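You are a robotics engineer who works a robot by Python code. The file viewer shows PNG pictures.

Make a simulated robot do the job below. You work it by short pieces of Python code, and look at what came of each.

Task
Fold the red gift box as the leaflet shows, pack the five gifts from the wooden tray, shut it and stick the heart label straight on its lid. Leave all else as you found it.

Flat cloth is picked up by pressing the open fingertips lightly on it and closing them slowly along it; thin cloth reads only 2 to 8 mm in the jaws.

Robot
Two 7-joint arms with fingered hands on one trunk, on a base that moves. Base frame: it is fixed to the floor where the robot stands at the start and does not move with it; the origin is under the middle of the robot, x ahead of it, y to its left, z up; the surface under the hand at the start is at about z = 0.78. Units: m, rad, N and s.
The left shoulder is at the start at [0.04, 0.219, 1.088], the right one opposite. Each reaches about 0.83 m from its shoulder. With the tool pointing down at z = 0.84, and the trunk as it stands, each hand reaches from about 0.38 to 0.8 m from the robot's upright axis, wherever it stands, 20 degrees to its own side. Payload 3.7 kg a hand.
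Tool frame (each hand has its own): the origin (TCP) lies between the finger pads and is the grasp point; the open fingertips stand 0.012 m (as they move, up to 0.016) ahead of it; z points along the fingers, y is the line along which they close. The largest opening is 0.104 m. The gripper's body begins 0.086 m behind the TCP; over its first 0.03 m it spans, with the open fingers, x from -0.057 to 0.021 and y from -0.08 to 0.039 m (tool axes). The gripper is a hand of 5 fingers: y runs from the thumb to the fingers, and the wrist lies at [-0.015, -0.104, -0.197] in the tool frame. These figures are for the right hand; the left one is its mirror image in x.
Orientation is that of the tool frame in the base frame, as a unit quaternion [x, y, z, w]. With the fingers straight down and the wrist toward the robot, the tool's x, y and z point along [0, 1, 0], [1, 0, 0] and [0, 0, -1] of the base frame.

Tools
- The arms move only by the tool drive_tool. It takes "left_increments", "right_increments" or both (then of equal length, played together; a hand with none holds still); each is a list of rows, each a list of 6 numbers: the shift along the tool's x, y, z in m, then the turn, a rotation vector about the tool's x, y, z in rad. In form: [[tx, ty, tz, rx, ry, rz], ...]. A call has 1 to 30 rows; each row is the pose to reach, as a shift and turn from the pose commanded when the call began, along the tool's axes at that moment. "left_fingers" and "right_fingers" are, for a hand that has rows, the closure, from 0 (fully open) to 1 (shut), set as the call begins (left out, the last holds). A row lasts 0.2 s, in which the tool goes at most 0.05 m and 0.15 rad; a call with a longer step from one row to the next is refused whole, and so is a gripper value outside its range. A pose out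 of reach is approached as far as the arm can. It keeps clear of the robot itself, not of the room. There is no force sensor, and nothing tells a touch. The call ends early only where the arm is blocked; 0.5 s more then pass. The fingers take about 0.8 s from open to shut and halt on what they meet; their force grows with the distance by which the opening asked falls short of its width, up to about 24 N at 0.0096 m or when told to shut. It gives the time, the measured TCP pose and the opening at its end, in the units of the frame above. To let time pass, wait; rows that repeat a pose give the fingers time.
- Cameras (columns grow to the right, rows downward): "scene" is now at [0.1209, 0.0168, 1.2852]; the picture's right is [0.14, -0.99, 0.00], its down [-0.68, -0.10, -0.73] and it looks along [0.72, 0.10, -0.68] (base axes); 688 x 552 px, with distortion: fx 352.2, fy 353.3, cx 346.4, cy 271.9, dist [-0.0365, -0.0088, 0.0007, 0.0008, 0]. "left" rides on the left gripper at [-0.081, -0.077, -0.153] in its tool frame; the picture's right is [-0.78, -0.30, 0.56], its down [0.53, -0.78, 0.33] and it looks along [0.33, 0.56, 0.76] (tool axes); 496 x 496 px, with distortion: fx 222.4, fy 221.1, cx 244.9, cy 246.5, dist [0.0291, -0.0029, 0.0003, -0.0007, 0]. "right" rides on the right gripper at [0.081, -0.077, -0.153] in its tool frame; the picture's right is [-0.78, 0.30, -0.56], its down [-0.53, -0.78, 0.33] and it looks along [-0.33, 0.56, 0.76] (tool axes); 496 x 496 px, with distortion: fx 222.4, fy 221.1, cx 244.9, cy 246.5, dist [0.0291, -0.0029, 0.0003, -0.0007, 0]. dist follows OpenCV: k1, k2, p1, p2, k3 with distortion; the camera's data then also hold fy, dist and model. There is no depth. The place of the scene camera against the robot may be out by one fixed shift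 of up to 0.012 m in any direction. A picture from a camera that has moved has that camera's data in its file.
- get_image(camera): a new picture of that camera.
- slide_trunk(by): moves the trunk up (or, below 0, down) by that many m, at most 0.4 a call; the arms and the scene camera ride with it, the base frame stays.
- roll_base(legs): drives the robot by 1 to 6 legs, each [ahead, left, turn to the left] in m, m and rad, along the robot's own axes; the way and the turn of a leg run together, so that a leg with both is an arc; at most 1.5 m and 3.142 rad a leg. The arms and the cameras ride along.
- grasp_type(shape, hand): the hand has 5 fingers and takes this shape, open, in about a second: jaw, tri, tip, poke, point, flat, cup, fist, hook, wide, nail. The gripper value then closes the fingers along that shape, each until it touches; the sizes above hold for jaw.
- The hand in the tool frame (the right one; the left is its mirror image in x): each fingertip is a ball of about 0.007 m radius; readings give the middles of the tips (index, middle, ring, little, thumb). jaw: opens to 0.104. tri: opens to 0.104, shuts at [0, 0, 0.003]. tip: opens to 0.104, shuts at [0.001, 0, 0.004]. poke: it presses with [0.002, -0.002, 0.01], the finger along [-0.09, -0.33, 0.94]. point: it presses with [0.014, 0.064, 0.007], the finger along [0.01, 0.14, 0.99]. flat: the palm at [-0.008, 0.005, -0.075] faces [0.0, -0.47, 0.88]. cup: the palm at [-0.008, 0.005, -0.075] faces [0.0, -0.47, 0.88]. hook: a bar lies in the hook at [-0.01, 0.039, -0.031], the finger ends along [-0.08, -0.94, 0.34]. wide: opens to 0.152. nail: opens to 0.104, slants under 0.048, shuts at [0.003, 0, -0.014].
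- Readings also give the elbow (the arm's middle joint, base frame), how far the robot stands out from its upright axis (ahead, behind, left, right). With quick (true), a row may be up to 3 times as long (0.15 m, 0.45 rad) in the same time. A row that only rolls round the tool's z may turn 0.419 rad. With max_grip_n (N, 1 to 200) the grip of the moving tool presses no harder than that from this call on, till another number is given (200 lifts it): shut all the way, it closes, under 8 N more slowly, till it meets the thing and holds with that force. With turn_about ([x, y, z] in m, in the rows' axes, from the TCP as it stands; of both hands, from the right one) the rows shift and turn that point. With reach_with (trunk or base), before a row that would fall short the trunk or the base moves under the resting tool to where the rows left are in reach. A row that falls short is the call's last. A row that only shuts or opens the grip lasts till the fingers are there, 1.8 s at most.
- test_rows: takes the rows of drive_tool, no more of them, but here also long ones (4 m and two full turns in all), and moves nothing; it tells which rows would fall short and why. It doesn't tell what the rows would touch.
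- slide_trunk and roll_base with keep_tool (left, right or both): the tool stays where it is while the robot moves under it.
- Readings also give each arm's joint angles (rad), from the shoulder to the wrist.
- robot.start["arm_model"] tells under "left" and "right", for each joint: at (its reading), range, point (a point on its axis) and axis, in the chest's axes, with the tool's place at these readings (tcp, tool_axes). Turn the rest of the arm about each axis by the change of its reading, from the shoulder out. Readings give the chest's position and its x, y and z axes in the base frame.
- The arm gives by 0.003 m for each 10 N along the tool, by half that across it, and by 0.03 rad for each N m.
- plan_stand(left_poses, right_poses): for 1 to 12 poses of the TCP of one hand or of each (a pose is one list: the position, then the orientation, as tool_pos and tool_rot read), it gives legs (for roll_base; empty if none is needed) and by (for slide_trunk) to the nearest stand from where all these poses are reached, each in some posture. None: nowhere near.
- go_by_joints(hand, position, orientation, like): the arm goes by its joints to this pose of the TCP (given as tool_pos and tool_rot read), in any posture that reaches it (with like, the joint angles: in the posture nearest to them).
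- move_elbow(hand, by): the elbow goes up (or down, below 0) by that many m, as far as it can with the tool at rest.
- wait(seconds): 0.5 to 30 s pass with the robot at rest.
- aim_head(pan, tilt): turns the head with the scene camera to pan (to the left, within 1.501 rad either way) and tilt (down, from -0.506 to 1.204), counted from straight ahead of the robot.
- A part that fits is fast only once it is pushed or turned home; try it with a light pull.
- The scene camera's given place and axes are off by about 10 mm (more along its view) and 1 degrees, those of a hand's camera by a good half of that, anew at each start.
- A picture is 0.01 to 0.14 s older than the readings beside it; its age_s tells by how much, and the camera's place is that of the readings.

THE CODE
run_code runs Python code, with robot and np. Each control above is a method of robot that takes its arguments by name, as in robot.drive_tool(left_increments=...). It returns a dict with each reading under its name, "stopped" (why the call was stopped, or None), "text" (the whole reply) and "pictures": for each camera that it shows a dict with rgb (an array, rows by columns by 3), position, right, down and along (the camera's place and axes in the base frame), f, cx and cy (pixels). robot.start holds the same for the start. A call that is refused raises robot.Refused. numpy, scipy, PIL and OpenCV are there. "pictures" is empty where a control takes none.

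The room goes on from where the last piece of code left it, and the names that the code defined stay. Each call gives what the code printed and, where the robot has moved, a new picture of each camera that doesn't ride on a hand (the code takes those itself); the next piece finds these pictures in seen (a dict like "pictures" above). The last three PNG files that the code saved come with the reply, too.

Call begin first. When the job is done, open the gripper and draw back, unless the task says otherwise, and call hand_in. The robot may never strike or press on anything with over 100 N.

Request:
begin()

```text
The code runs in /workdir/runs/start0.
t: 0.0
left_tool_pos: [0.2261, 0.5381, 1.0251]
left_tool_rot: [0.707, 0.707, 0.0, 0.0]
left_grip_width: 0.1036
left_shape: jaw
left_fingertips: [[-0.0066, 0.0586, 0.0033], [0.0113, 0.0588, 0.0046], [0.0278, 0.0601, -0.0001], [0.0429, 0.0564, -0.0196], [0.0001, -0.0588, 0.002]]
left_joint angles: [1.559, 2.211, -1.091, 1.984, 1.888, -1.36, -0.168]
left_elbow: [-0.136, 0.486, 1.0998]
right_tool_pos: [0.4215, -0.0562, 1.0633]
right_tool_rot: [0.707, 0.707, -0.001, 0.0]
right_grip_width: 0.1032
right_shape: jaw
right_fingertips: [[0.0061, 0.0579, 0.0027], [-0.0109, 0.059, 0.004], [-0.0278, 0.0592, 0.0003], [-0.0429, 0.0567, -0.0193], [-0.0002, -0.059, 0.0025]]
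right_joint angles: [2.414, 0.494, -1.89, 2.025, 1.632, -1.293, 1.496]
right_elbow: [0.2381, -0.3532, 1.3017]
trunk travel left (down, up): [-0.325, 0.146]
robot x, y, heading: [-0.0011, -0.0021, -0.002]
stands out: [0.497, 0.388, 0.6, 0.419]
chest position: [-0.0002, 0.0004, 1.0876]
chest axes: [[1.0, 0.0, 0.0004], [0.0, 1.0, -0.0017], [-0.0004, 0.0017, 1.0]]
head pan, tilt: [0.145, 0.754]
at 0 s; pictures: scene
```

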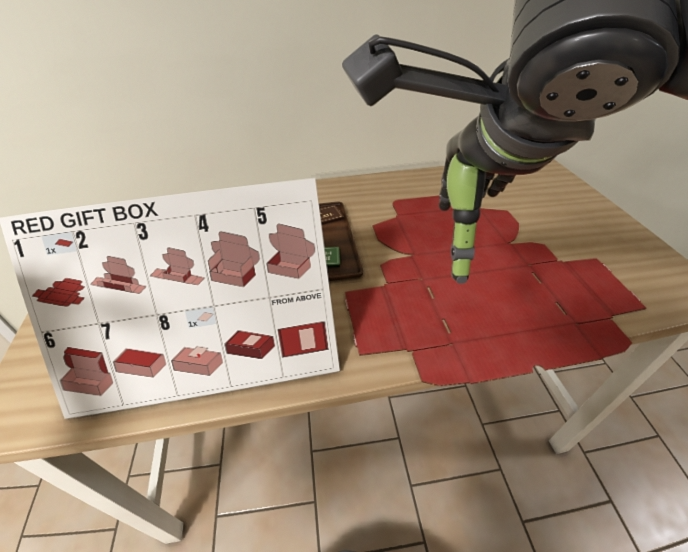

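```python
import json
from PIL import Image
print(robot.start.keys())
print(robot.start['arm_model'])
p=robot.start['pictures']['scene']
print({k:v for k,v in p.items() if k!='rgb'})
im=Image.fromarray(p['rgb'])
im.crop((0,170,350,430)).resize((1400,1040),Image.LANCZOS).save('a.png')
im.crop((330,170,688,410)).resize((1432,960),Image.LANCZOS).save('b.png')
print([m for m in dir(robot) if not m.startswith('_')])
import time
```

```text
dict_keys(['stopped', 'text', 't', 'left_tool_pos', 'left_tool_rot', 'left_grip_width', 'left_shape', 'left_fingertips', 'left_joint angles', 'left_elbow', 'right_tool_pos', 'right_tool_rot', 'right_grip_width', 'right_shape', 'right_fingertips', 'right_joint angles', 'right_elbow', 'trunk travel left (down, up)', 'robot x, y, heading', 'stands out', 'chest position', 'chest axes', 'head pan, tilt', 'pictures', 'arm_model'])
{'left': {'at': [1.5591, 2.21151, -1.09048, 1.98461, 1.88845, -1.35926, -0.16773], 'range': [[-1.15192, 2.96706], [-0.40143, 2.56563], [-2.56563, 2.56563], [0.03491, 2.51327], [-2.86234, 2.86234], [-2.00713, 2.00713], [-3.00197, 3.00197]], 'point': [[0.0404, 0.1488, 0.0008], [0.0404, 0.2173, 0.0009], [-0.0165, 0.2936, 0.0017], [-0.1349, 0.4822, 0.0127], [-0.0561, 0.5163, 0.0552], [0.1224, 0.5487, 0.1374], [0.1555, 0.5488, 0.0934]], 'axis': [[0.0, -1.0, -0.0017], [0.012, -0.0017, 0.9999], [0.5977, -0.8016, -0.0085], [0.3598, 0.2777, -0.8907], [-0.8963, -0.1624, -0.4127], [0.1339, -0.9862, 0.0972], [-0.6015, -0.0029, 0.7989]], 'slides': [False, False, False, False, False, False, False], 'tcp': [0.2268, 0.5344, -0.06], 'tool_axes': [[-0.0005, 1.0, 0.0033], [1.0, 0.0005, -0.0004], [-0.0004, 0.0033, -1.0]]}, 'right': {'at': [2.41344, 0.49306, -1.89072, 2.02458, 1.63118, -1.29311, 1.49557], 'range': [[-1.15192, 2.96706], [-0.40143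, 2.56563], [-2.56563, 2.56563], [0.03491, 2.51327], [-2.86234, 2.86234], [-2.00713, 2.00713], [-3.00197, 3.00197]], 'point': [[0.0404, -0.1524, 0.0003], [0.0404, -0.221, 0.0002], [0.0962, -0.2661, 0.0627], [0.2371, -0.3548, 0.211], [0.2732, -0.2661, 0.2077], [0.3175, -0.0751, 0.1732], [0.3506, -0.075, 0.1292]], 'axis': [[0.0, -1.0, -0.0017], [0.7462, 0.0011, -0.6658], [0.5865, -0.4745, 0.6565], [-0.6092, 0.2757, 0.7435], [0.2227, 0.9594, -0.1733], [0.7965, -0.0766, 0.5997], [0.6016, 0.0019, -0.7988]], 'slides': [False, False, False, False, False, False, False], 'tcp': [0.4219, -0.0596, -0.0241], 'tool_axes': [[0.0001, 1.0, 0.0024], [1.0, -0.0001, -0.0002], [-0.0002, 0.0024, -1.0]]}}
{'position': array([0.1209, 0.0168, 1.2852]), 'right': array([ 0.1438, -0.9896,  0.0017]), 'down': array([-0.6775, -0.0997, -0.7287]), 'along': array([ 0.7213,  0.1036, -0.6848]), 'f': 352.2, 'cx': 346.4, 'cy': 271.9, 'fy': 353.3, 'dist': array([-0.0365, -0.0088,  0.0007,  0.0008,  0.    ]), 'model': 'radial', 'age_s': 0.045}
['Refused', 'start']
at 0 s; pictures: a.png, b.png
```

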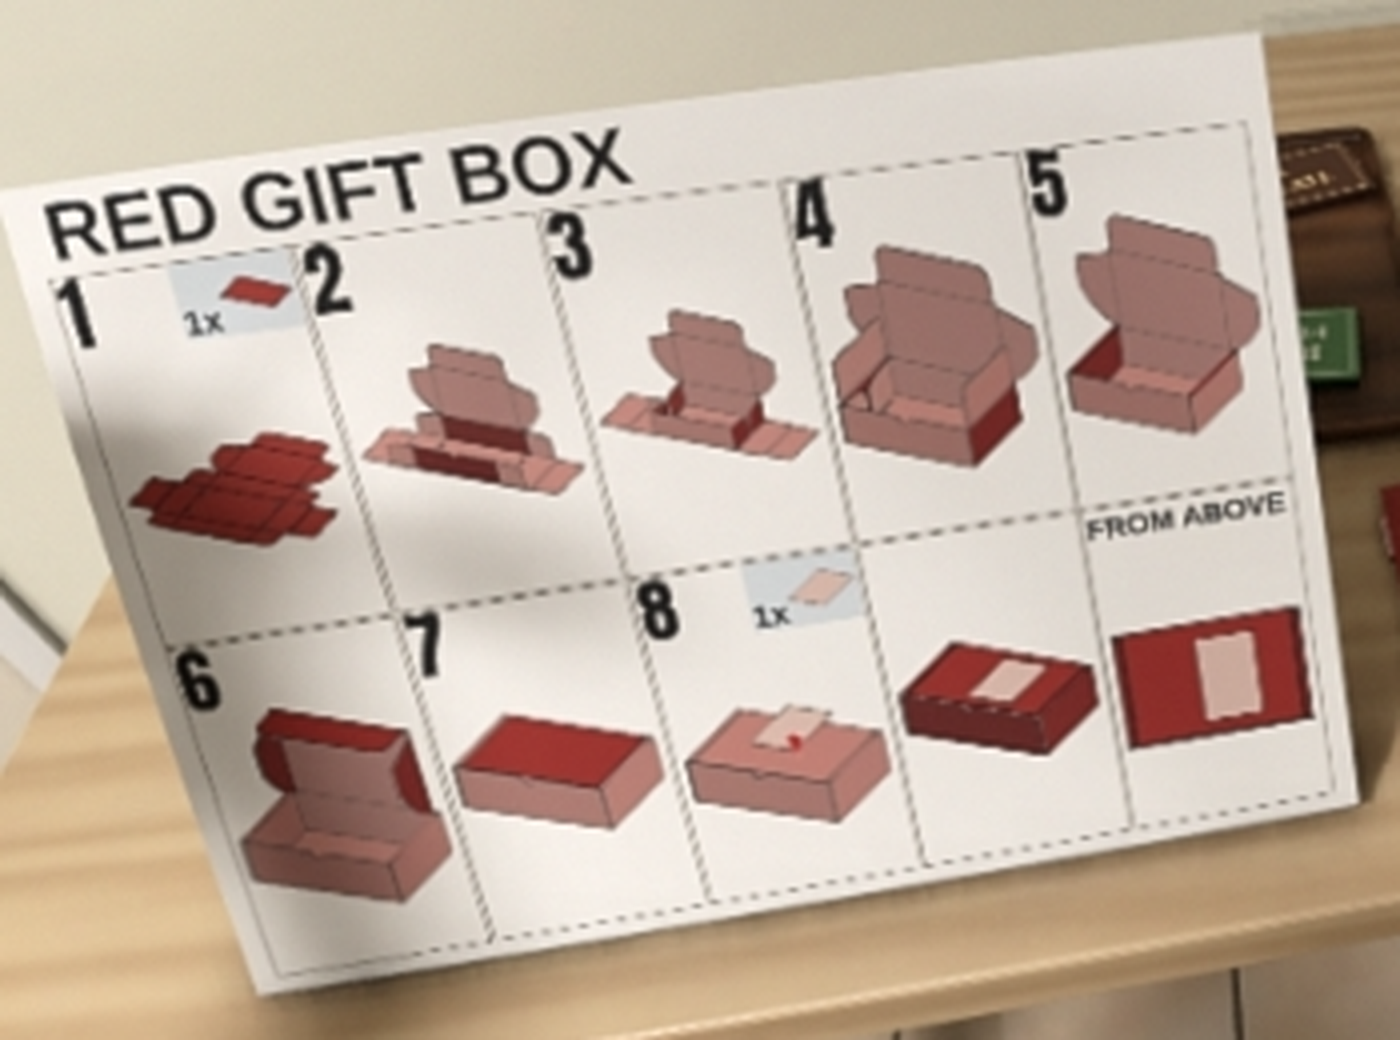

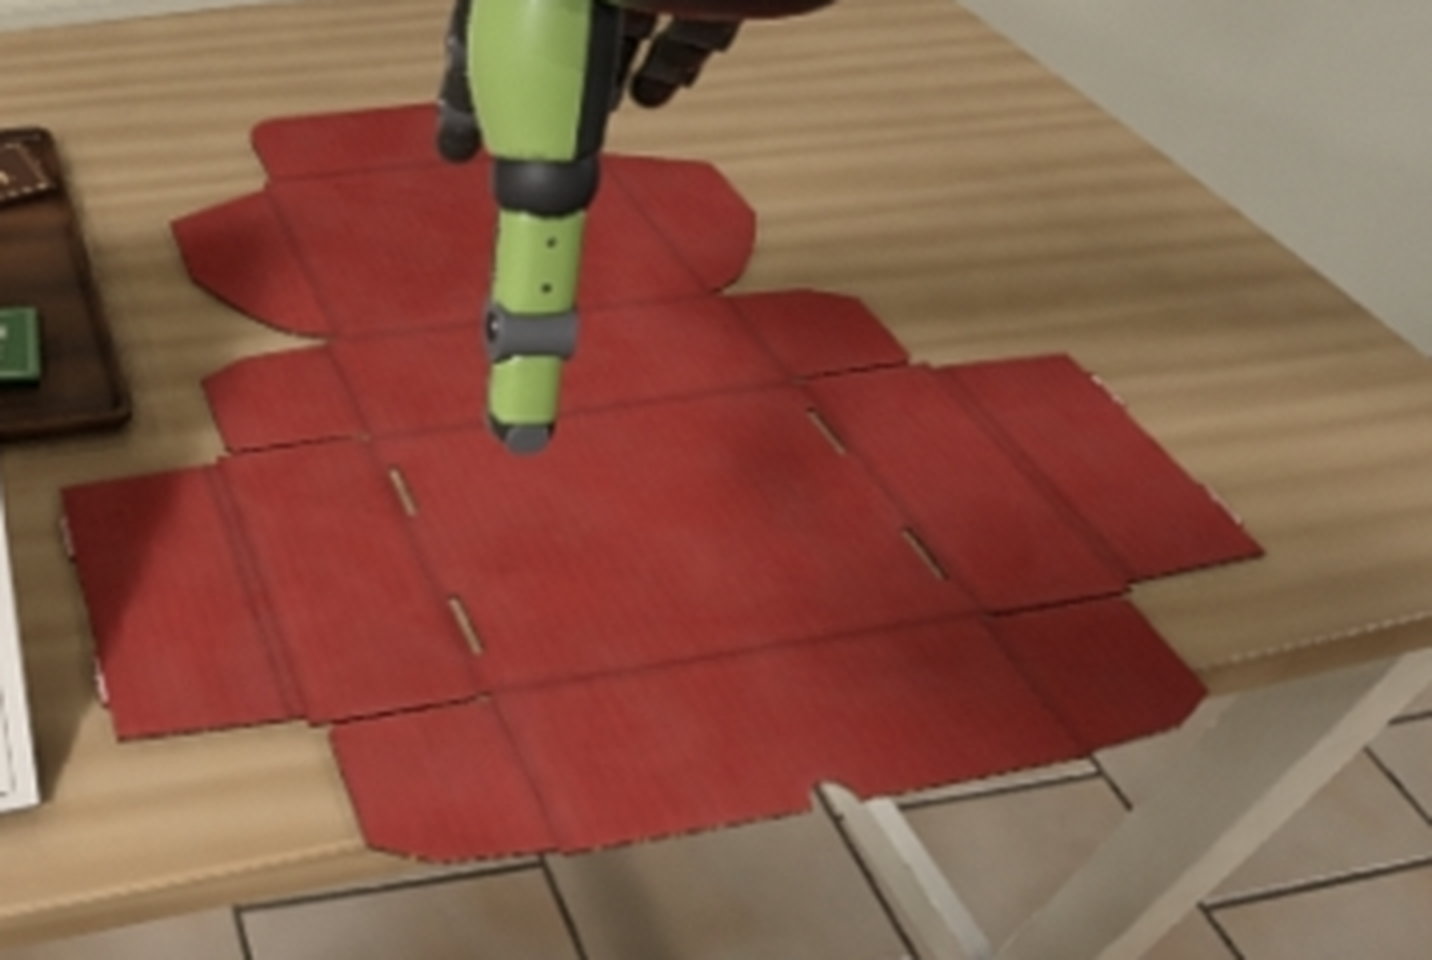

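```python
src = r'''
import numpy as np, cv2, time
from PIL import Image, ImageDraw
from scipy.spatial.transform import Rotation as Rot, Slerp
np.set_printoptions(precision=4, suppress=True, linewidth=160)
ST={}
def upd(r):
    for k,v in r.items():
        if k not in ('pictures','text'): ST[k]=v
    return r
def pic(c):
    r=robot.get_image(camera=c); upd(r)
    return r['pictures'][c]
def K_(p): return np.array([[p['f'],0,p['cx']],[0,p.get('fy',p['f']),p['cy']],[0,0,1.]])
def Rc(p): return np.array([p['right'],p['down'],p['along']]).T
def ray(p,uv):
    uv=np.array(uv,float).reshape(-1,1,2)
    n=cv2.undistortPoints(uv,K_(p),np.array(p['dist'],float)).reshape(-1,2)
    d=np.c_[n,np.ones(len(n))]@Rc(p).T
    return d/np.linalg.norm(d,axis=1)[:,None]
def onz(p,uv,z):
    d=ray(p,uv); o=np.array(p['position'])
    P=o+d*((z-o[2])/d[:,2])[:,None]
    return P if len(P)>1 else P[0]
def proj(p,P):
    P=np.array(P,float).reshape(-1,3)
    c=(P-np.array(p['position']))@Rc(p)
    uv,_=cv2.projectPoints(c,np.zeros(3),np.zeros(3),K_(p),np.array(p['dist'],float))
    uv=uv.reshape(-1,2)
    return uv if len(uv)>1 else uv[0]
def tri(obs):
    A=np.zeros((3,3));b=np.zeros(3)
    for p,uv in obs:
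        d=ray(p,uv)[0];o=np.array(p['position']);M=np.eye(3)-np.outer(d,d);A+=M;b+=M@o
    X=np.linalg.solve(A,b)
    return X,[float(np.linalg.norm(np.cross(X-np.array(p['position']),ray(p,uv)[0]))) for p,uv in obs]
def save(p,name,box=None,s=2):
    im=Image.fromarray(p['rgb'] if isinstance(p,dict) else p)
    if box: im=im.crop(box)
    im=im.resize((int(im.width*s),int(im.height*s)),Image.LANCZOS); im.save(name)
'''
open('/workdir/h1.py','w').write(src); exec(src)
upd(robot.start)
L=pic('left');R=pic('right')
save(L,'l.png');save(R,'r.png')
print({k:v for k,v in R.items() if k!='rgb'})
print(robot.get_image(camera='scene')['text'])
```

```text
{'position': array([0.3426, 0.025 , 1.2158]), 'right': array([ 0.2951, -0.777 ,  0.5561]), 'down': array([-0.7774, -0.5336, -0.333 ]), 'along': array([ 0.5554, -0.3341, -0.7614]), 'f': 222.4, 'cx': 244.9, 'cy': 246.5, 'fy': 221.1, 'dist': array([ 0.0291, -0.0029,  0.0003, -0.0007,  0.    ]), 'model': 'radial', 'age_s': 0.019}
taken
at 0 s; pictures: l.png, r.png
```

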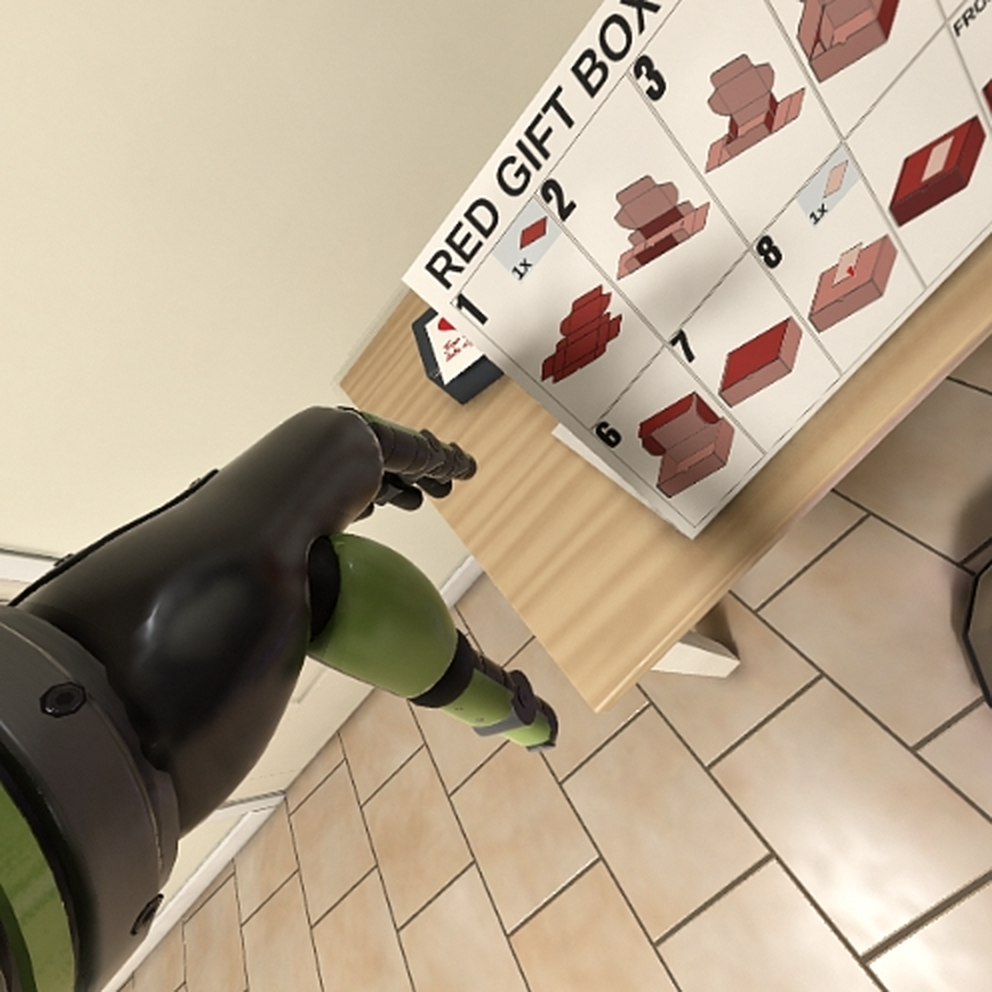

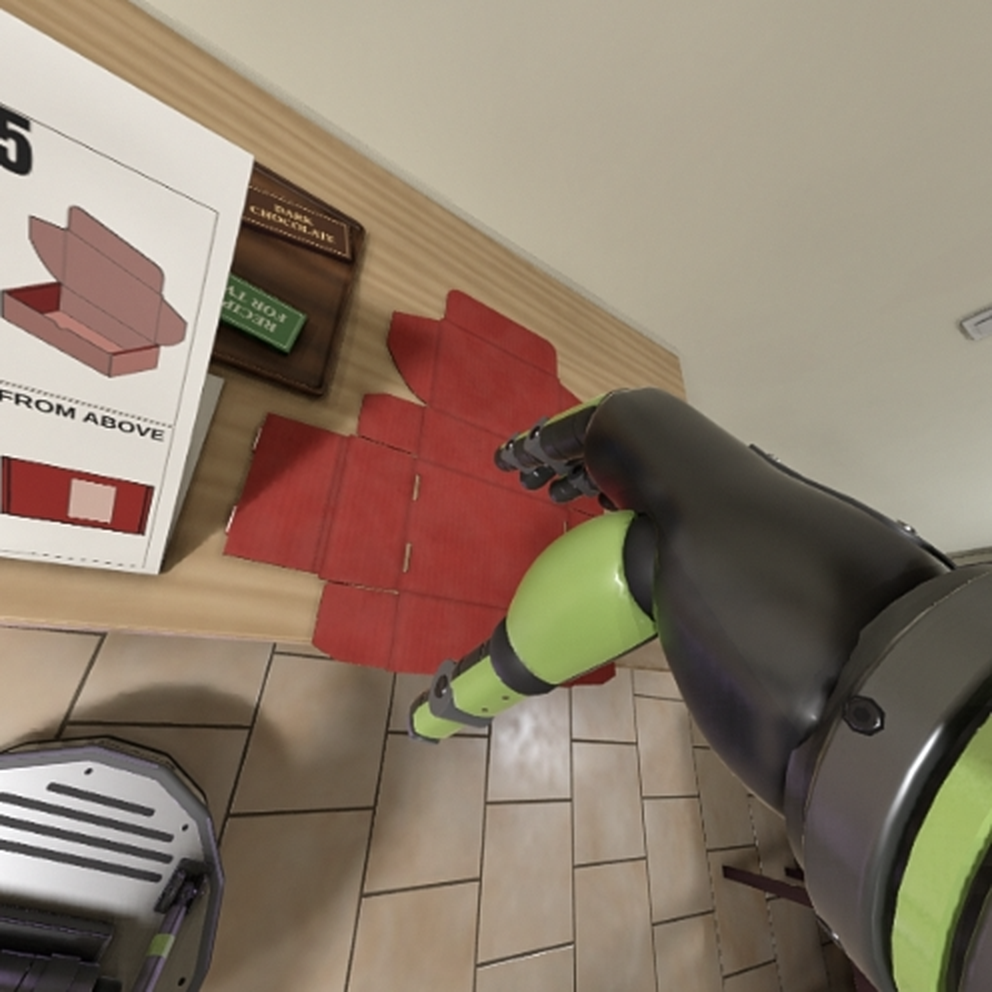

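```python
src = r'''
CMD={}
def meas(h): return np.array(ST[h+'_tool_pos'],float), Rot.from_quat(ST[h+'_tool_rot']).as_matrix()
def sync(h=None):
    for k in ([h] if h else ['left','right']): CMD[k]=meas(k)
DOWN=np.array([[0,1,0],[1,0,0],[0,0,-1.]]).T
def Rx(a): return Rot.from_rotvec([np.radians(a),0,0]).as_matrix()
def Ry(a): return Rot.from_rotvec([0,np.radians(a),0]).as_matrix()
def Rz(a): return Rot.from_rotvec([0,0,np.radians(a)]).as_matrix()
def rows_for(h,poses):
    p0,R0=CMD[h]
    return [list(map(float,np.r_[R0.T@(np.array(p)-p0),Rot.from_matrix(R0.T@R).as_rotvec()])) for p,R in poses]
def nsteps(a,b,v,w):
    d=np.linalg.norm(np.array(b[0])-a[0]); an=np.linalg.norm(Rot.from_matrix(a[1].T@b[1]).as_rotvec())
    return max(1,int(np.ceil(max(d/v,an/w)-1e-9)))
def interp(a,b,n):
    rv=Rot.from_matrix(a[1].T@b[1]).as_rotvec()
    return [(np.array(a[0])+(np.array(b[0])-a[0])*i/n, a[1]@Rot.from_rotvec(rv*i/n).as_matrix()) for i in range(1,n+1)]
def play(paths,fing=None,verbose=True,**kw):
    n=max(len(v) for v in paths.values())
    paths={h:list(v)+[v[-1]]*(n-len(v)) for h,v in paths.items()}
    r=None
    for i in range(0,n,30):
        a=dict(kw)
        for h,v in paths.items():
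            a[h+'_increments']=rows_for(h,v[i:i+30])
            if fing and h in fing and i==0: a[h+'_fingers']=float(fing[h])
        r=upd(robot.drive_tool(**a))
        for h,v in paths.items(): CMD[h]=(np.array(v[i:i+30][-1][0],float),v[i:i+30][-1][1])
        if r['stopped']:
            print('STOPPED:',r['stopped']); print(r['text'][:600])
            for h in paths: sync(h)
            return r
    if verbose:
        for h in paths:
            p,R=meas(h); e=Rot.from_matrix(R@CMD[h][1].T).as_rotvec()
            print(h,'at',p,'err mm',np.round((p-CMD[h][0])*1000,1),'rot err deg',np.round(np.degrees(e),1),'w',ST[h+'_grip_width'])
    return r
def path(h,wps,v=0.04,w=0.13):
    cur=CMD[h]; out=[]
    for wp in wps:
        p,R=wp
        p=cur[0] if p is None else np.array(p,float); R=cur[1] if R is None else R
        out+=interp(cur,(p,R),nsteps(cur,(p,R),v,w)); cur=(p,R)
    return out
def mv(h,p=None,R=None,v=0.04,w=0.13,f=None,**kw):
    return play({h:path(h,[(p,R)],v,w)},fing=None if f is None else {h:f},**kw)
def mvs(h,wps,v=0.04,w=0.13,f=None,**kw):
    return play({h:path(h,wps,v,w)},fing=None if f is None else {h:f},**kw)
def rel(h,d,v=0.04,**kw): return mv(h,CMD[h][0]+np.array(d,float),None,v,**kw)
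def mv2(l,r,v=0.04,w=0.13,fing=None,**kw):
    l=(CMD['left'][0] if l[0] is None else np.array(l[0],float),CMD['left'][1] if l[1] is None else l[1])
    r=(CMD['right'][0] if r[0] is None else np.array(r[0],float),CMD['right'][1] if r[1] is None else r[1])
    n=max(nsteps(CMD['left'],l,v,w),nsteps(CMD['right'],r,v,w))
    return play({'left':interp(CMD['left'],l,n),'right':interp(CMD['right'],r,n)},fing=fing,**kw)
def grip(h,f,**kw): return play({h:[CMD[h]]},fing={h:f},**kw)
def test(h,wps):
    r=robot.test_rows(**{h+'_increments':rows_for(h,[(CMD[h][0] if p is None else np.array(p,float),CMD[h][1] if R is None else R) for p,R in wps])})
    return r['text']
def shape(h,s):
    r=upd(robot.grasp_type(shape=s,hand=h)); return r
def head(pan,tilt): return upd(robot.aim_head(pan=pan,tilt=tilt))
def q_(R): return list(map(float,Rot.from_matrix(R).as_quat()))
def tips(h):
    p,R=meas(h); return np.array(ST[h+'_fingertips'])@R.T+p
'''
open('/workdir/h2.py','w').write(src); exec(src)
sync()
p=robot.start['pictures']['scene']
def B(u,v): return (330+u/4,170+v/4)
pts={'base FL':B(485,697),'base FR':B(985,612),'base BL':B(365,437),'base BR':B(797,380),'front L':B(562,853),'front R':B(1088,753),'lid hinge L':B(328,340),'lid hinge R':B(725,292),'lid end L':B(265,183),'flap end L':B(255,122),'L roll F':B(310,722),'L tip F':B(117,738),'L tip B':B(62,490),'R tip F':B(1263,552),'R tip B':B(1066,354),'table edge1':B(0,915),'table edge 2':B(1430,615),'tray':B(128,425),'leaf R':(340,371),'leaf L':(65,418),'table FR':(687,323),'table BR':(556,160)}
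for k,v in pts.items(): print(k,onz(p,v,0.78))
```

```text
base FL [ 0.4995 -0.112   0.78  ]
base FR [ 0.5792 -0.3461  0.78  ]
base BL [ 0.6537 -0.0619  0.78  ]
base BR [ 0.7323 -0.295   0.78  ]
front L [ 0.4284 -0.1373  0.78  ]
front R [ 0.5053 -0.3665  0.78  ]
lid hinge L [ 0.728  -0.0424  0.78  ]
lid hinge R [ 0.8054 -0.2707  0.78  ]
lid end L [ 0.8758 -0.0017  0.78  ]
flap end L [0.9469 0.0079 0.78  ]
L roll F [ 0.476  -0.0373  0.78  ]
L tip F [0.4563 0.0429 0.78  ]
L tip B [0.5942 0.0865 0.78  ]
R tip F [ 0.6371 -0.4988  0.78  ]
R tip B [ 0.778  -0.4533  0.78  ]
table edge1 [0.3716 0.0776 0.78  ]
table edge 2 [ 0.6063 -0.5654  0.78  ]
tray [0.6448 0.0594 0.78  ]
leaf R [0.4208 0.07   0.78  ]
leaf L [0.2777 0.464  0.78  ]
table FR [ 0.6081 -0.5654  0.78  ]
table BR [ 1.2785 -0.506   0.78  ]
at 0 s; pictures: none, as the robot has not moved
```

```python
r=upd(robot.slide_trunk(by=0.14)); sync(); print(r['text'])
ims=[]
for pan,tilt in [(0.6,0.7),(-0.9,0.8),(1.4,0.9),(-1.5,1.1)]:
    head(pan,tilt); ims.append(pic('scene'))
S1=ims
save(ims[0],'a.png',s=2)
Image.fromarray(np.vstack([np.hstack([ims[1]['rgb'],ims[3]['rgb']]),np.hstack([ims[2]['rgb'],ims[2]['rgb']*0])])).save('b.png')
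head(0.3,0.8)
```

```text
t: 2.3
left_tool_pos: [0.2263, 0.5378, 1.1647]
left_tool_rot: [0.707, 0.707, 0.0, 0.0]
left_grip_width: 0.1036
left_shape: jaw
left_fingertips: [[-0.0066, 0.0586, 0.0033], [0.0113, 0.0588, 0.0046], [0.0278, 0.0601, -0.0001], [0.0429, 0.0564, -0.0196], [0.0001, -0.0588, 0.002]]
left_joint angles: [1.557, 2.213, -1.089, 1.983, 1.892, -1.358, -0.171]
left_elbow: [-0.1341, 0.4819, 1.238]
right_tool_pos: [0.4211, -0.0562, 1.2022]
right_tool_rot: [0.707, 0.707, -0.001, 0.0]
right_grip_width: 0.1032
right_shape: jaw
right_fingertips: [[0.0061, 0.0579, 0.0027], [-0.0109, 0.059, 0.004], [-0.0278, 0.0592, 0.0003], [-0.0429, 0.0567, -0.0193], [-0.0002, -0.059, 0.0025]]
right_joint angles: [2.414, 0.492, -1.888, 2.023, 1.632, -1.295, 1.494]
right_elbow: [0.2362, -0.3521, 1.4375]
trunk travel left (down, up): [-0.465, 0.006]
robot x, y, heading: [-0.0011, -0.0021, -0.002]
stands out: [0.498, 0.295, 0.601, 0.418]
chest position: [-0.0001, 0.0018, 1.2272]
chest axes: [[1.0, 0.0, -0.0003], [0.0, 1.0, -0.0017], [0.0003, 0.0017, 1.0]]
head pan, tilt: [0.145, 0.754]
at 13 s; pictures: scene, a.png, b.png
```

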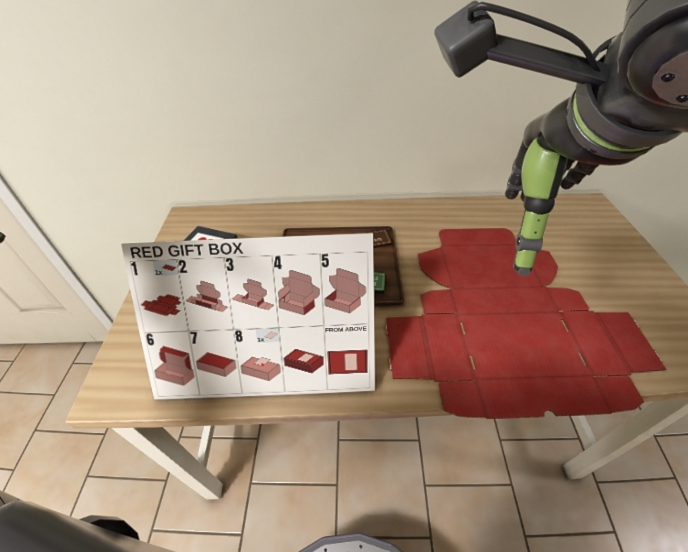

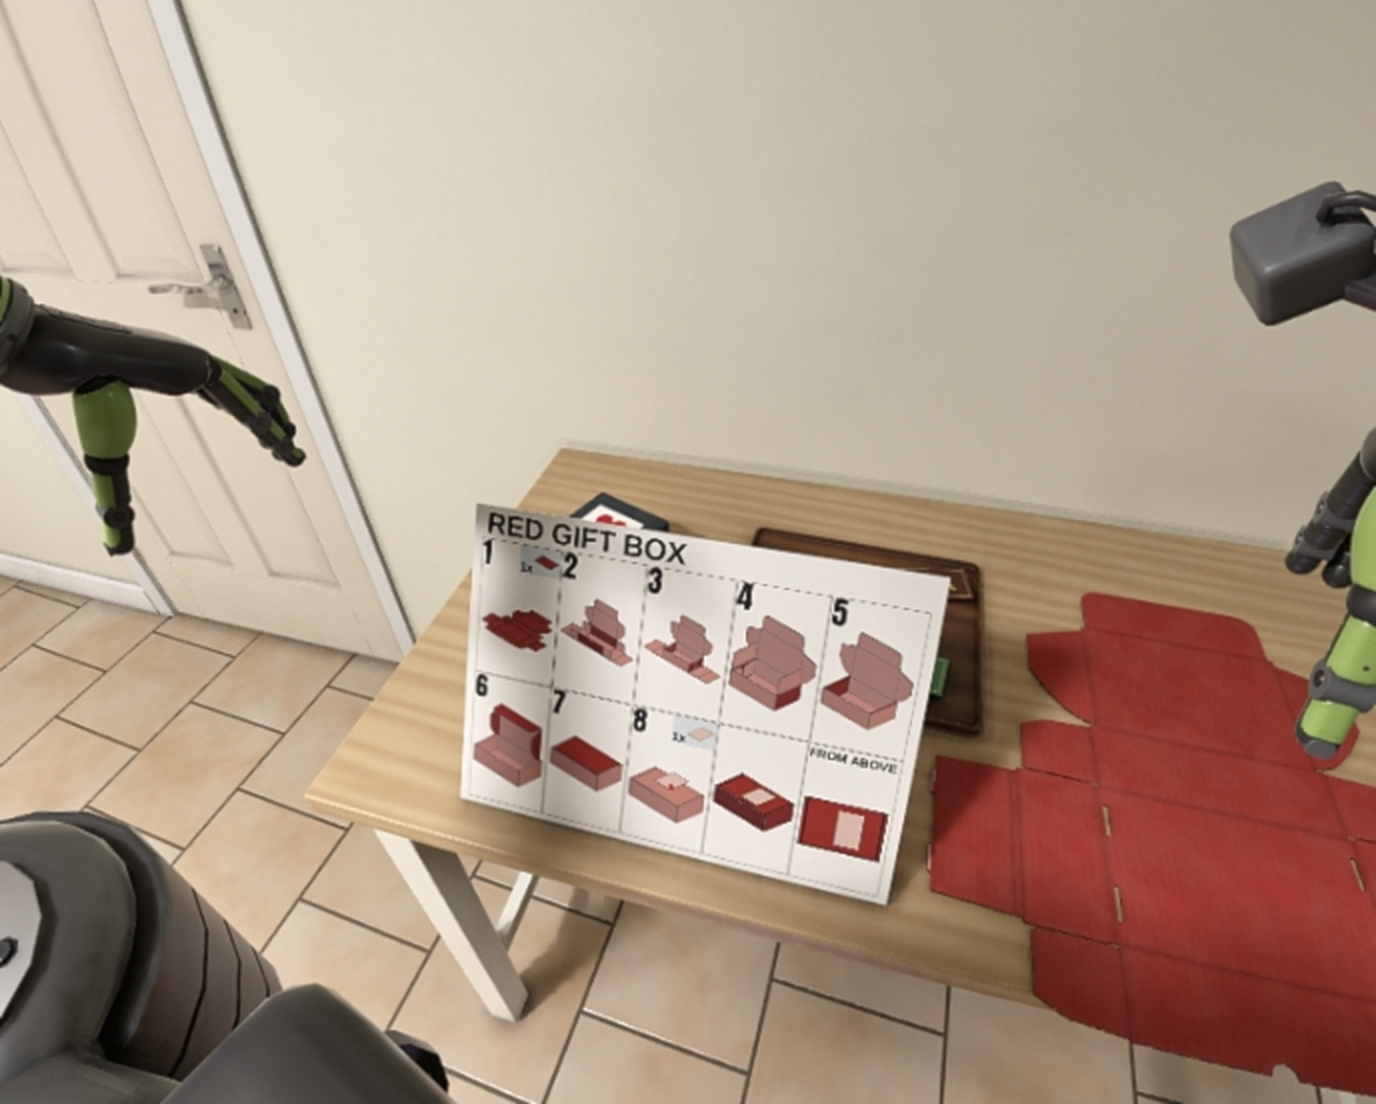

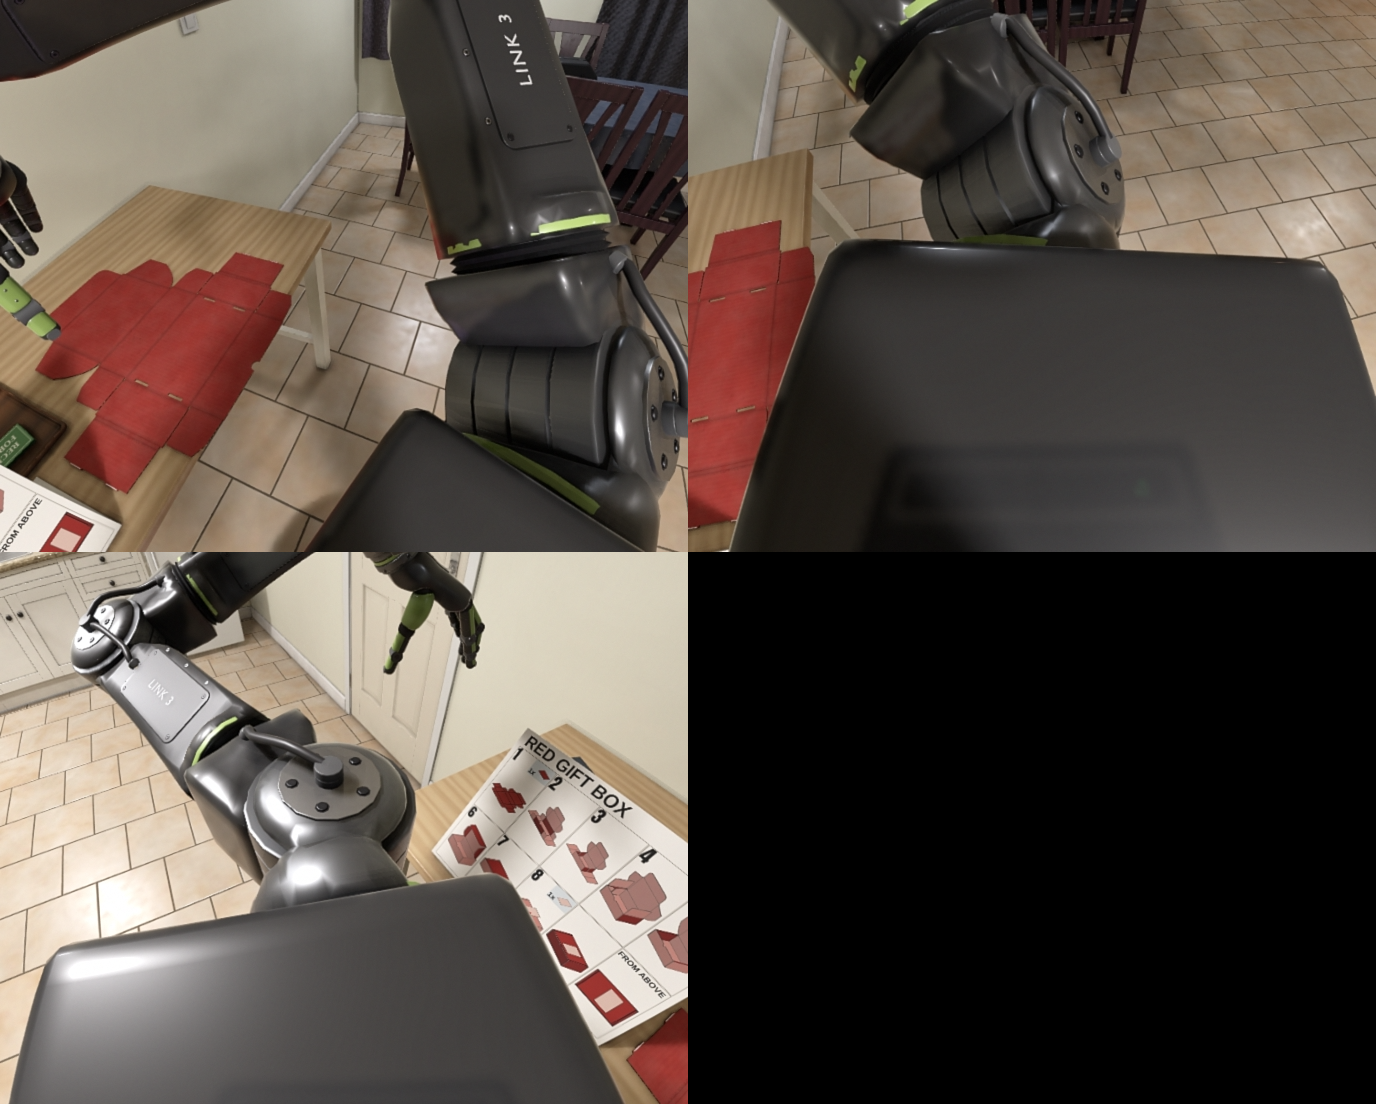

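```python
s=seen['scene']
for k,v in {'FL':(68,421),'e':(420,411),'BL':(172,206),'BR':(604,191),'leafL':(155,400),'leafR':(375,391)}.items(): print(k,onz(s,v,0.78))
print(tri([(s,(373,234)),(robot.start['pictures']['scene'],(316,179)),(R,(127,77))]))
print(tri([(s,(122,243)),(S1[0],(238.5,252)),(L,(201,139))]))
print(test('left',[([0.5,0.3,1.2],Rz(20)@DOWN)]))
```

```text
FL [0.1911 0.5927 0.78  ]
e [ 0.4094 -0.0199  0.78  ]
BL [0.8202 0.822  0.78  ]
BR [ 1.3294 -0.5011  0.78  ]
leafL [0.2785 0.4617 0.78  ]
leafR [0.4228 0.0689 0.78  ]
(array([0.5525, 0.1225, 1.0473]), [0.002856498908099262, 0.0017202151162864165, 0.0022458311547508595])
(array([0.4213, 0.5173, 1.0421]), [0.002231788823547215, 0.0004640006662260166, 0.0022375932246200946])
every row is in reach
left fingertips at the last pose, as now bent (base frame): [[0.557, 0.313, 1.198], [0.552, 0.33, 1.197], [0.547, 0.346, 1.201], [0.539, 0.359, 1.22], [0.445, 0.279, 1.199]]
at 13 s; pictures: scene
```

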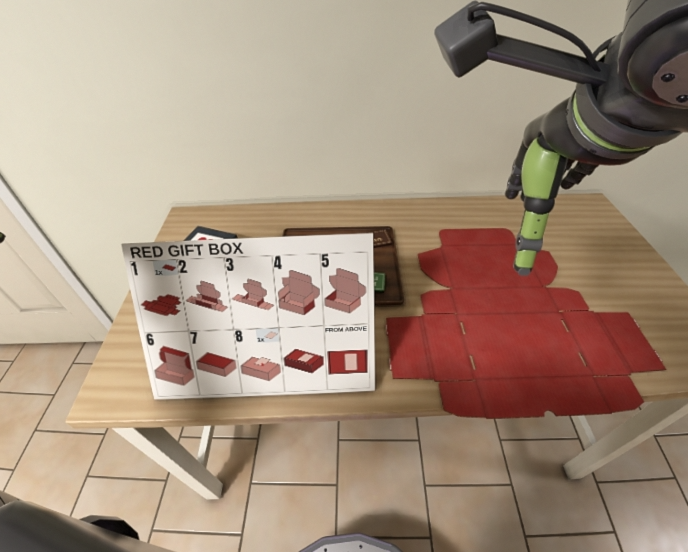

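```python
src = r'''
WO=np.array([0.4918,-0.2488,0.78]); WR=Rz(20)
def toW(p): return (np.array(p,float)-WO)@WR
def toB(p): return np.array(p,float)@WR.T+WO
def meas(h): return toW(ST[h+'_tool_pos']), WR.T@Rot.from_quat(ST[h+'_tool_rot']).as_matrix()
def picW(p):
    q=dict(p); q['position']=toW(p['position'])
    for k in ('right','down','along'): q[k]=np.array(p[k])@WR
    return q
def pic(c):
    r=robot.get_image(camera=c); upd(r)
    return picW(r['pictures'][c])
def base():
    x,y,a=ST['robot x, y, heading']; p=toW([x,y,0.78]); return np.array([p[0],p[1],np.degrees(a)-20])
def drive_to(x,y,hd=0,**kw):
    b=base(); d=Rz(-b[2])@np.array([x-b[0],y-b[1],0]); legs=[]
    if np.linalg.norm(d)>0.004: legs.append([float(d[0]),float(d[1]),0.])
    if abs(hd-b[2])>0.5: legs.append([0.,0.,float(np.radians(hd-b[2]))])
    if not legs: return
    r=upd(robot.roll_base(legs=legs,**kw)); sync(); print('base',base(),r['stopped']); return r
def trunk(by,**kw):
    r=upd(robot.slide_trunk(by=float(by),**kw)); sync(); print('chest',toW(ST['chest position']),r['stopped']); return r
def goj(h,p,R,like=None):
    a=dict(hand=h,position=list(map(float,toB(p))),orientation=q_(WR@R))
    if like is not None: a['like']=list(map(float,like))
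    r=upd(robot.go_by_joints(**a)); sync(h); print(h,meas(h)[0],r['stopped'],ST[h+'_joint angles']); return r
def elbow(h): return toW(ST[h+'_elbow'])
def show(): 
    for h in ('left','right'): print(h,meas(h)[0],'J',ST[h+'_joint angles'],'elb',elbow(h),ST[h+'_shape'],ST[h+'_grip_width'])
    print('base',base(),'chest',toW(ST['chest position']))
'''
open('/workdir/h3.py','w').write(src); exec(src)
sync(); show()
mv('left',[0.22,0.6,0.42],DOWN)
L1=pic('left'); save(L1,'l.png',s=2.5); show()
```

```text
left [0.0198 0.83   0.386 ] J [1.555, 2.211, -1.086, 1.984, 1.892, -1.36, -0.168] elb [-0.3392  0.9041  0.4593] jaw 0.1036
right [0.0003 0.2045 0.4227] J [2.414, 0.492, -1.888, 2.023, 1.634, -1.295, 1.494] elb [-0.276  -0.0096  0.6573] jaw 0.1032
base [ -0.3788   0.4004 -20.1146] chest [-0.3764  0.4038  0.4473]
left at [0.2179 0.5999 0.4194] err mm [-2.1 -0.1 -0.6] rot err deg [-0.2  0.1 -0. ] w 0.1036
left [0.2179 0.5999 0.4194] J [1.436, 1.127, -0.82, 1.799, 1.11, -1.787, 0.794] elb [-0.0297  0.8058  0.4495] jaw 0.1036
right [0.0006 0.2043 0.4224] J [2.412, 0.492, -1.894, 2.037, 1.623, -1.29, 1.51] elb [-0.2797 -0.0072  0.6597] jaw 0.1032
base [ -0.3788   0.4004 -20.1146] chest [-0.3745  0.402   0.4506]
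at 16 s; pictures: scene, l.png
```

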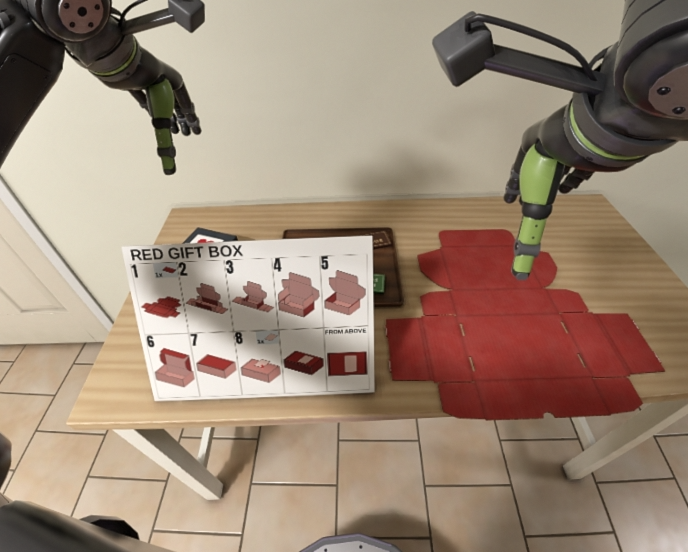

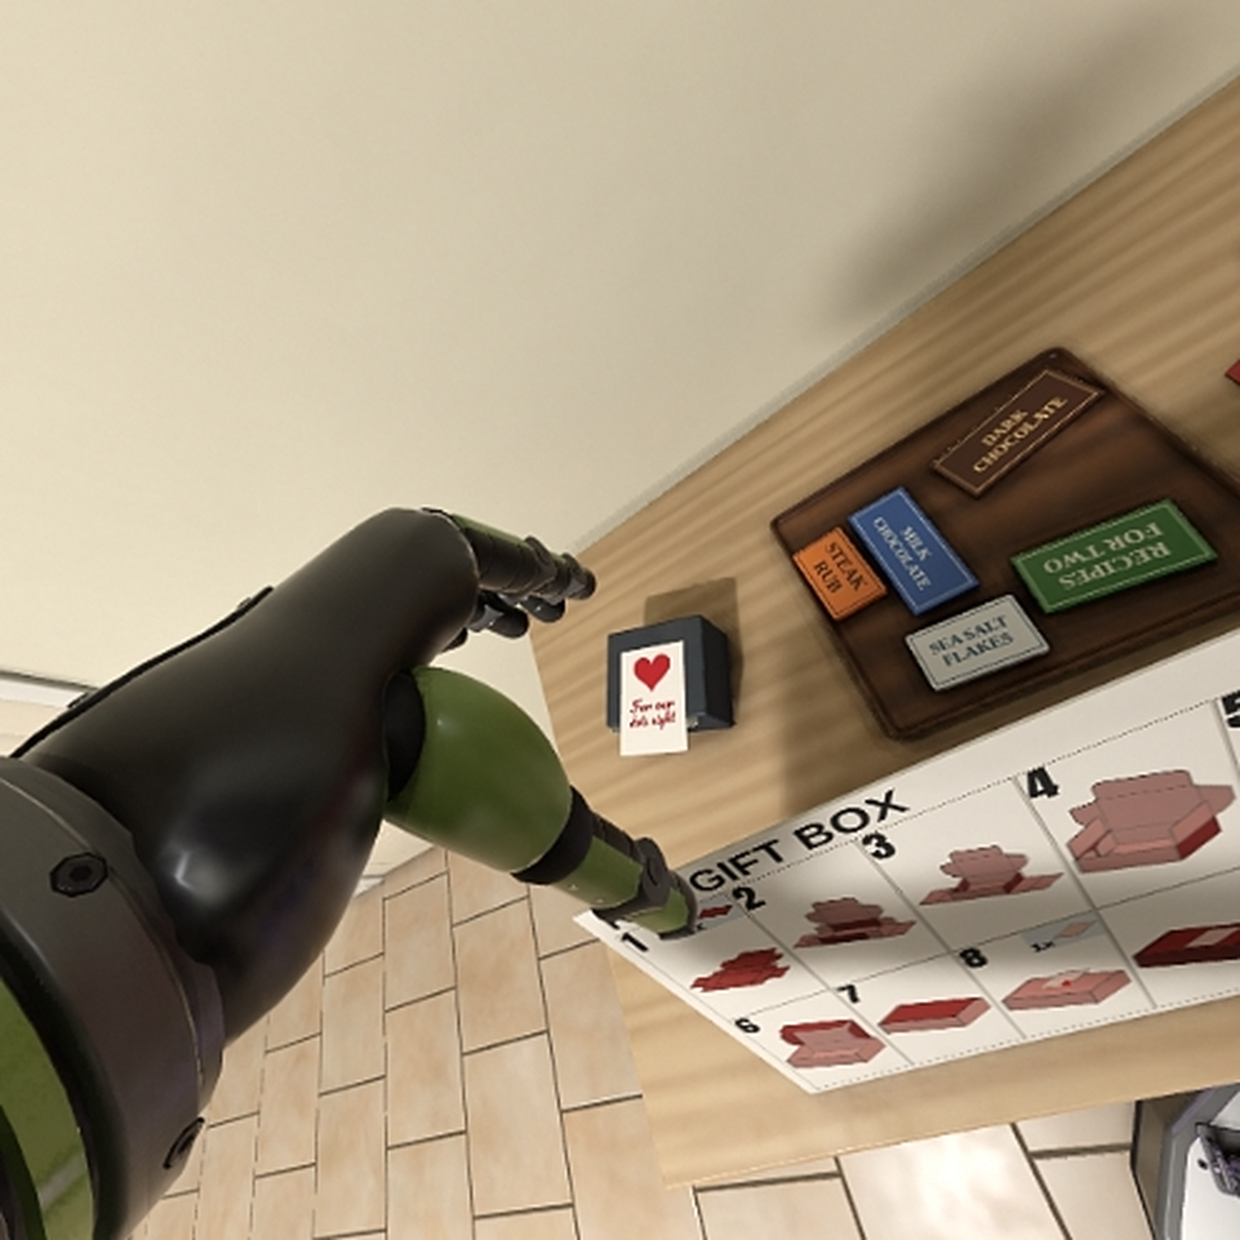

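```python
mv('left',[-0.05,0.87,0.42],Rz(20)@DOWN)
mv('right',[-0.04,0.1,0.42],Rz(-40)@DOWN)
drive_to(-0.38,0.40,0)
show()
```

```text
left at [-0.0512  0.8685  0.4208] err mm [-1.2 -1.5  0.8] rot err deg [-0.1 -0.2 -0.1] w 0.1036
right at [-0.0391  0.0987  0.422 ] err mm [ 0.9 -1.3  2. ] rot err deg [ 0.2 -0.2  0.2] w 0.1032
base [-0.3769  0.401  -0.1757] None
left [-0.2298  0.9527  0.4232] J [1.628, 2.388, -0.927, 2.168, 1.627, -1.581, 0.478] elb [-0.5586  0.8499  0.4585] jaw 0.1036
right [0.046  0.2323 0.4214] J [2.48, 0.73, -2.016, 2.136, 1.583, -1.443, 1.642] elb [-0.1759 -0.017   0.6431] jaw 0.1032
base [-0.3769  0.401  -0.1757] chest [-0.3765  0.4031  0.4554]
at 22 s; pictures: scene
```

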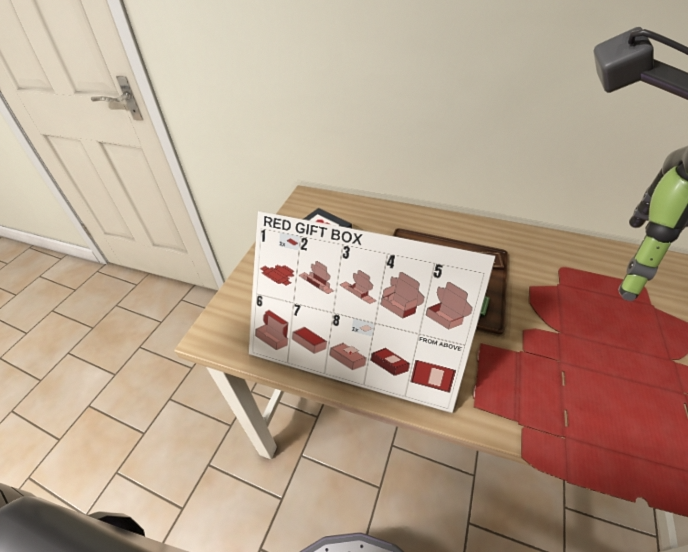

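```python
mv('right',[-0.03,0.02,0.46],Rz(-20)@DOWN)
trunk(-0.28)
head(0.15,0.55)
ims=[pic('scene') for i in range(4)]
s=ims[0]; avg=np.mean([i['rgb'] for i in ims],axis=0).astype(np.uint8)
LEAF=dict(s); LEAF['rgb']=avg
# rectify on the leaflet plane
TL=toW([0.4213,0.5173,1.0421]);TR=toW([0.5525,0.1225,1.0473]);BL=toW([0.2785,0.4617,0.78]);BR=toW([0.4228,0.0689,0.78])
print(TL,TR,BL,BR)
def rect(p,O,U,V,W,H):
    uu,vv=np.meshgrid(np.arange(W)/W,np.arange(H)/H)
    P=O+uu[...,None]*U+vv[...,None]*V
    uv=proj(p,P.reshape(-1,3)).reshape(H,W,2).astype(np.float32)
    return cv2.remap(p['rgb'],uv[...,0],uv[...,1],cv2.INTER_CUBIC)
U=TR-TL;V=BL-TL
im=rect(LEAF,TL-0.03*U-0.03*V,U*1.06,V*1.06,1600,1130); Image.fromarray(im).save('a.png')
show()
```

```text
right at [-0.031   0.0234  0.4647] err mm [-1.   3.4  4.7] rot err deg [-0.   0.  -0.3] w 0.1036
chest [-0.3788  0.4022  0.1794] None
[0.1958 0.744  0.2621] [0.184  0.3281 0.2673] [0.0426 0.7406 0.    ] [0.0438 0.3221 0.    ]
left [-0.2313  0.9516  0.1444] J [1.63, 2.388, -0.934, 2.171, 1.623, -1.578, 0.482] elb [-0.556   0.8491  0.1801] jaw 0.1036
right [-0.0308  0.023   0.1832] J [2.641, 1.461, -1.88, 2.175, 1.529, -1.796, 0.972] elb [-0.3066 -0.1299  0.2206] jaw 0.1036
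base [-0.3769  0.401  -0.1757] chest [-0.3788  0.4022  0.1793]
at 30 s; pictures: scene, a.png
```

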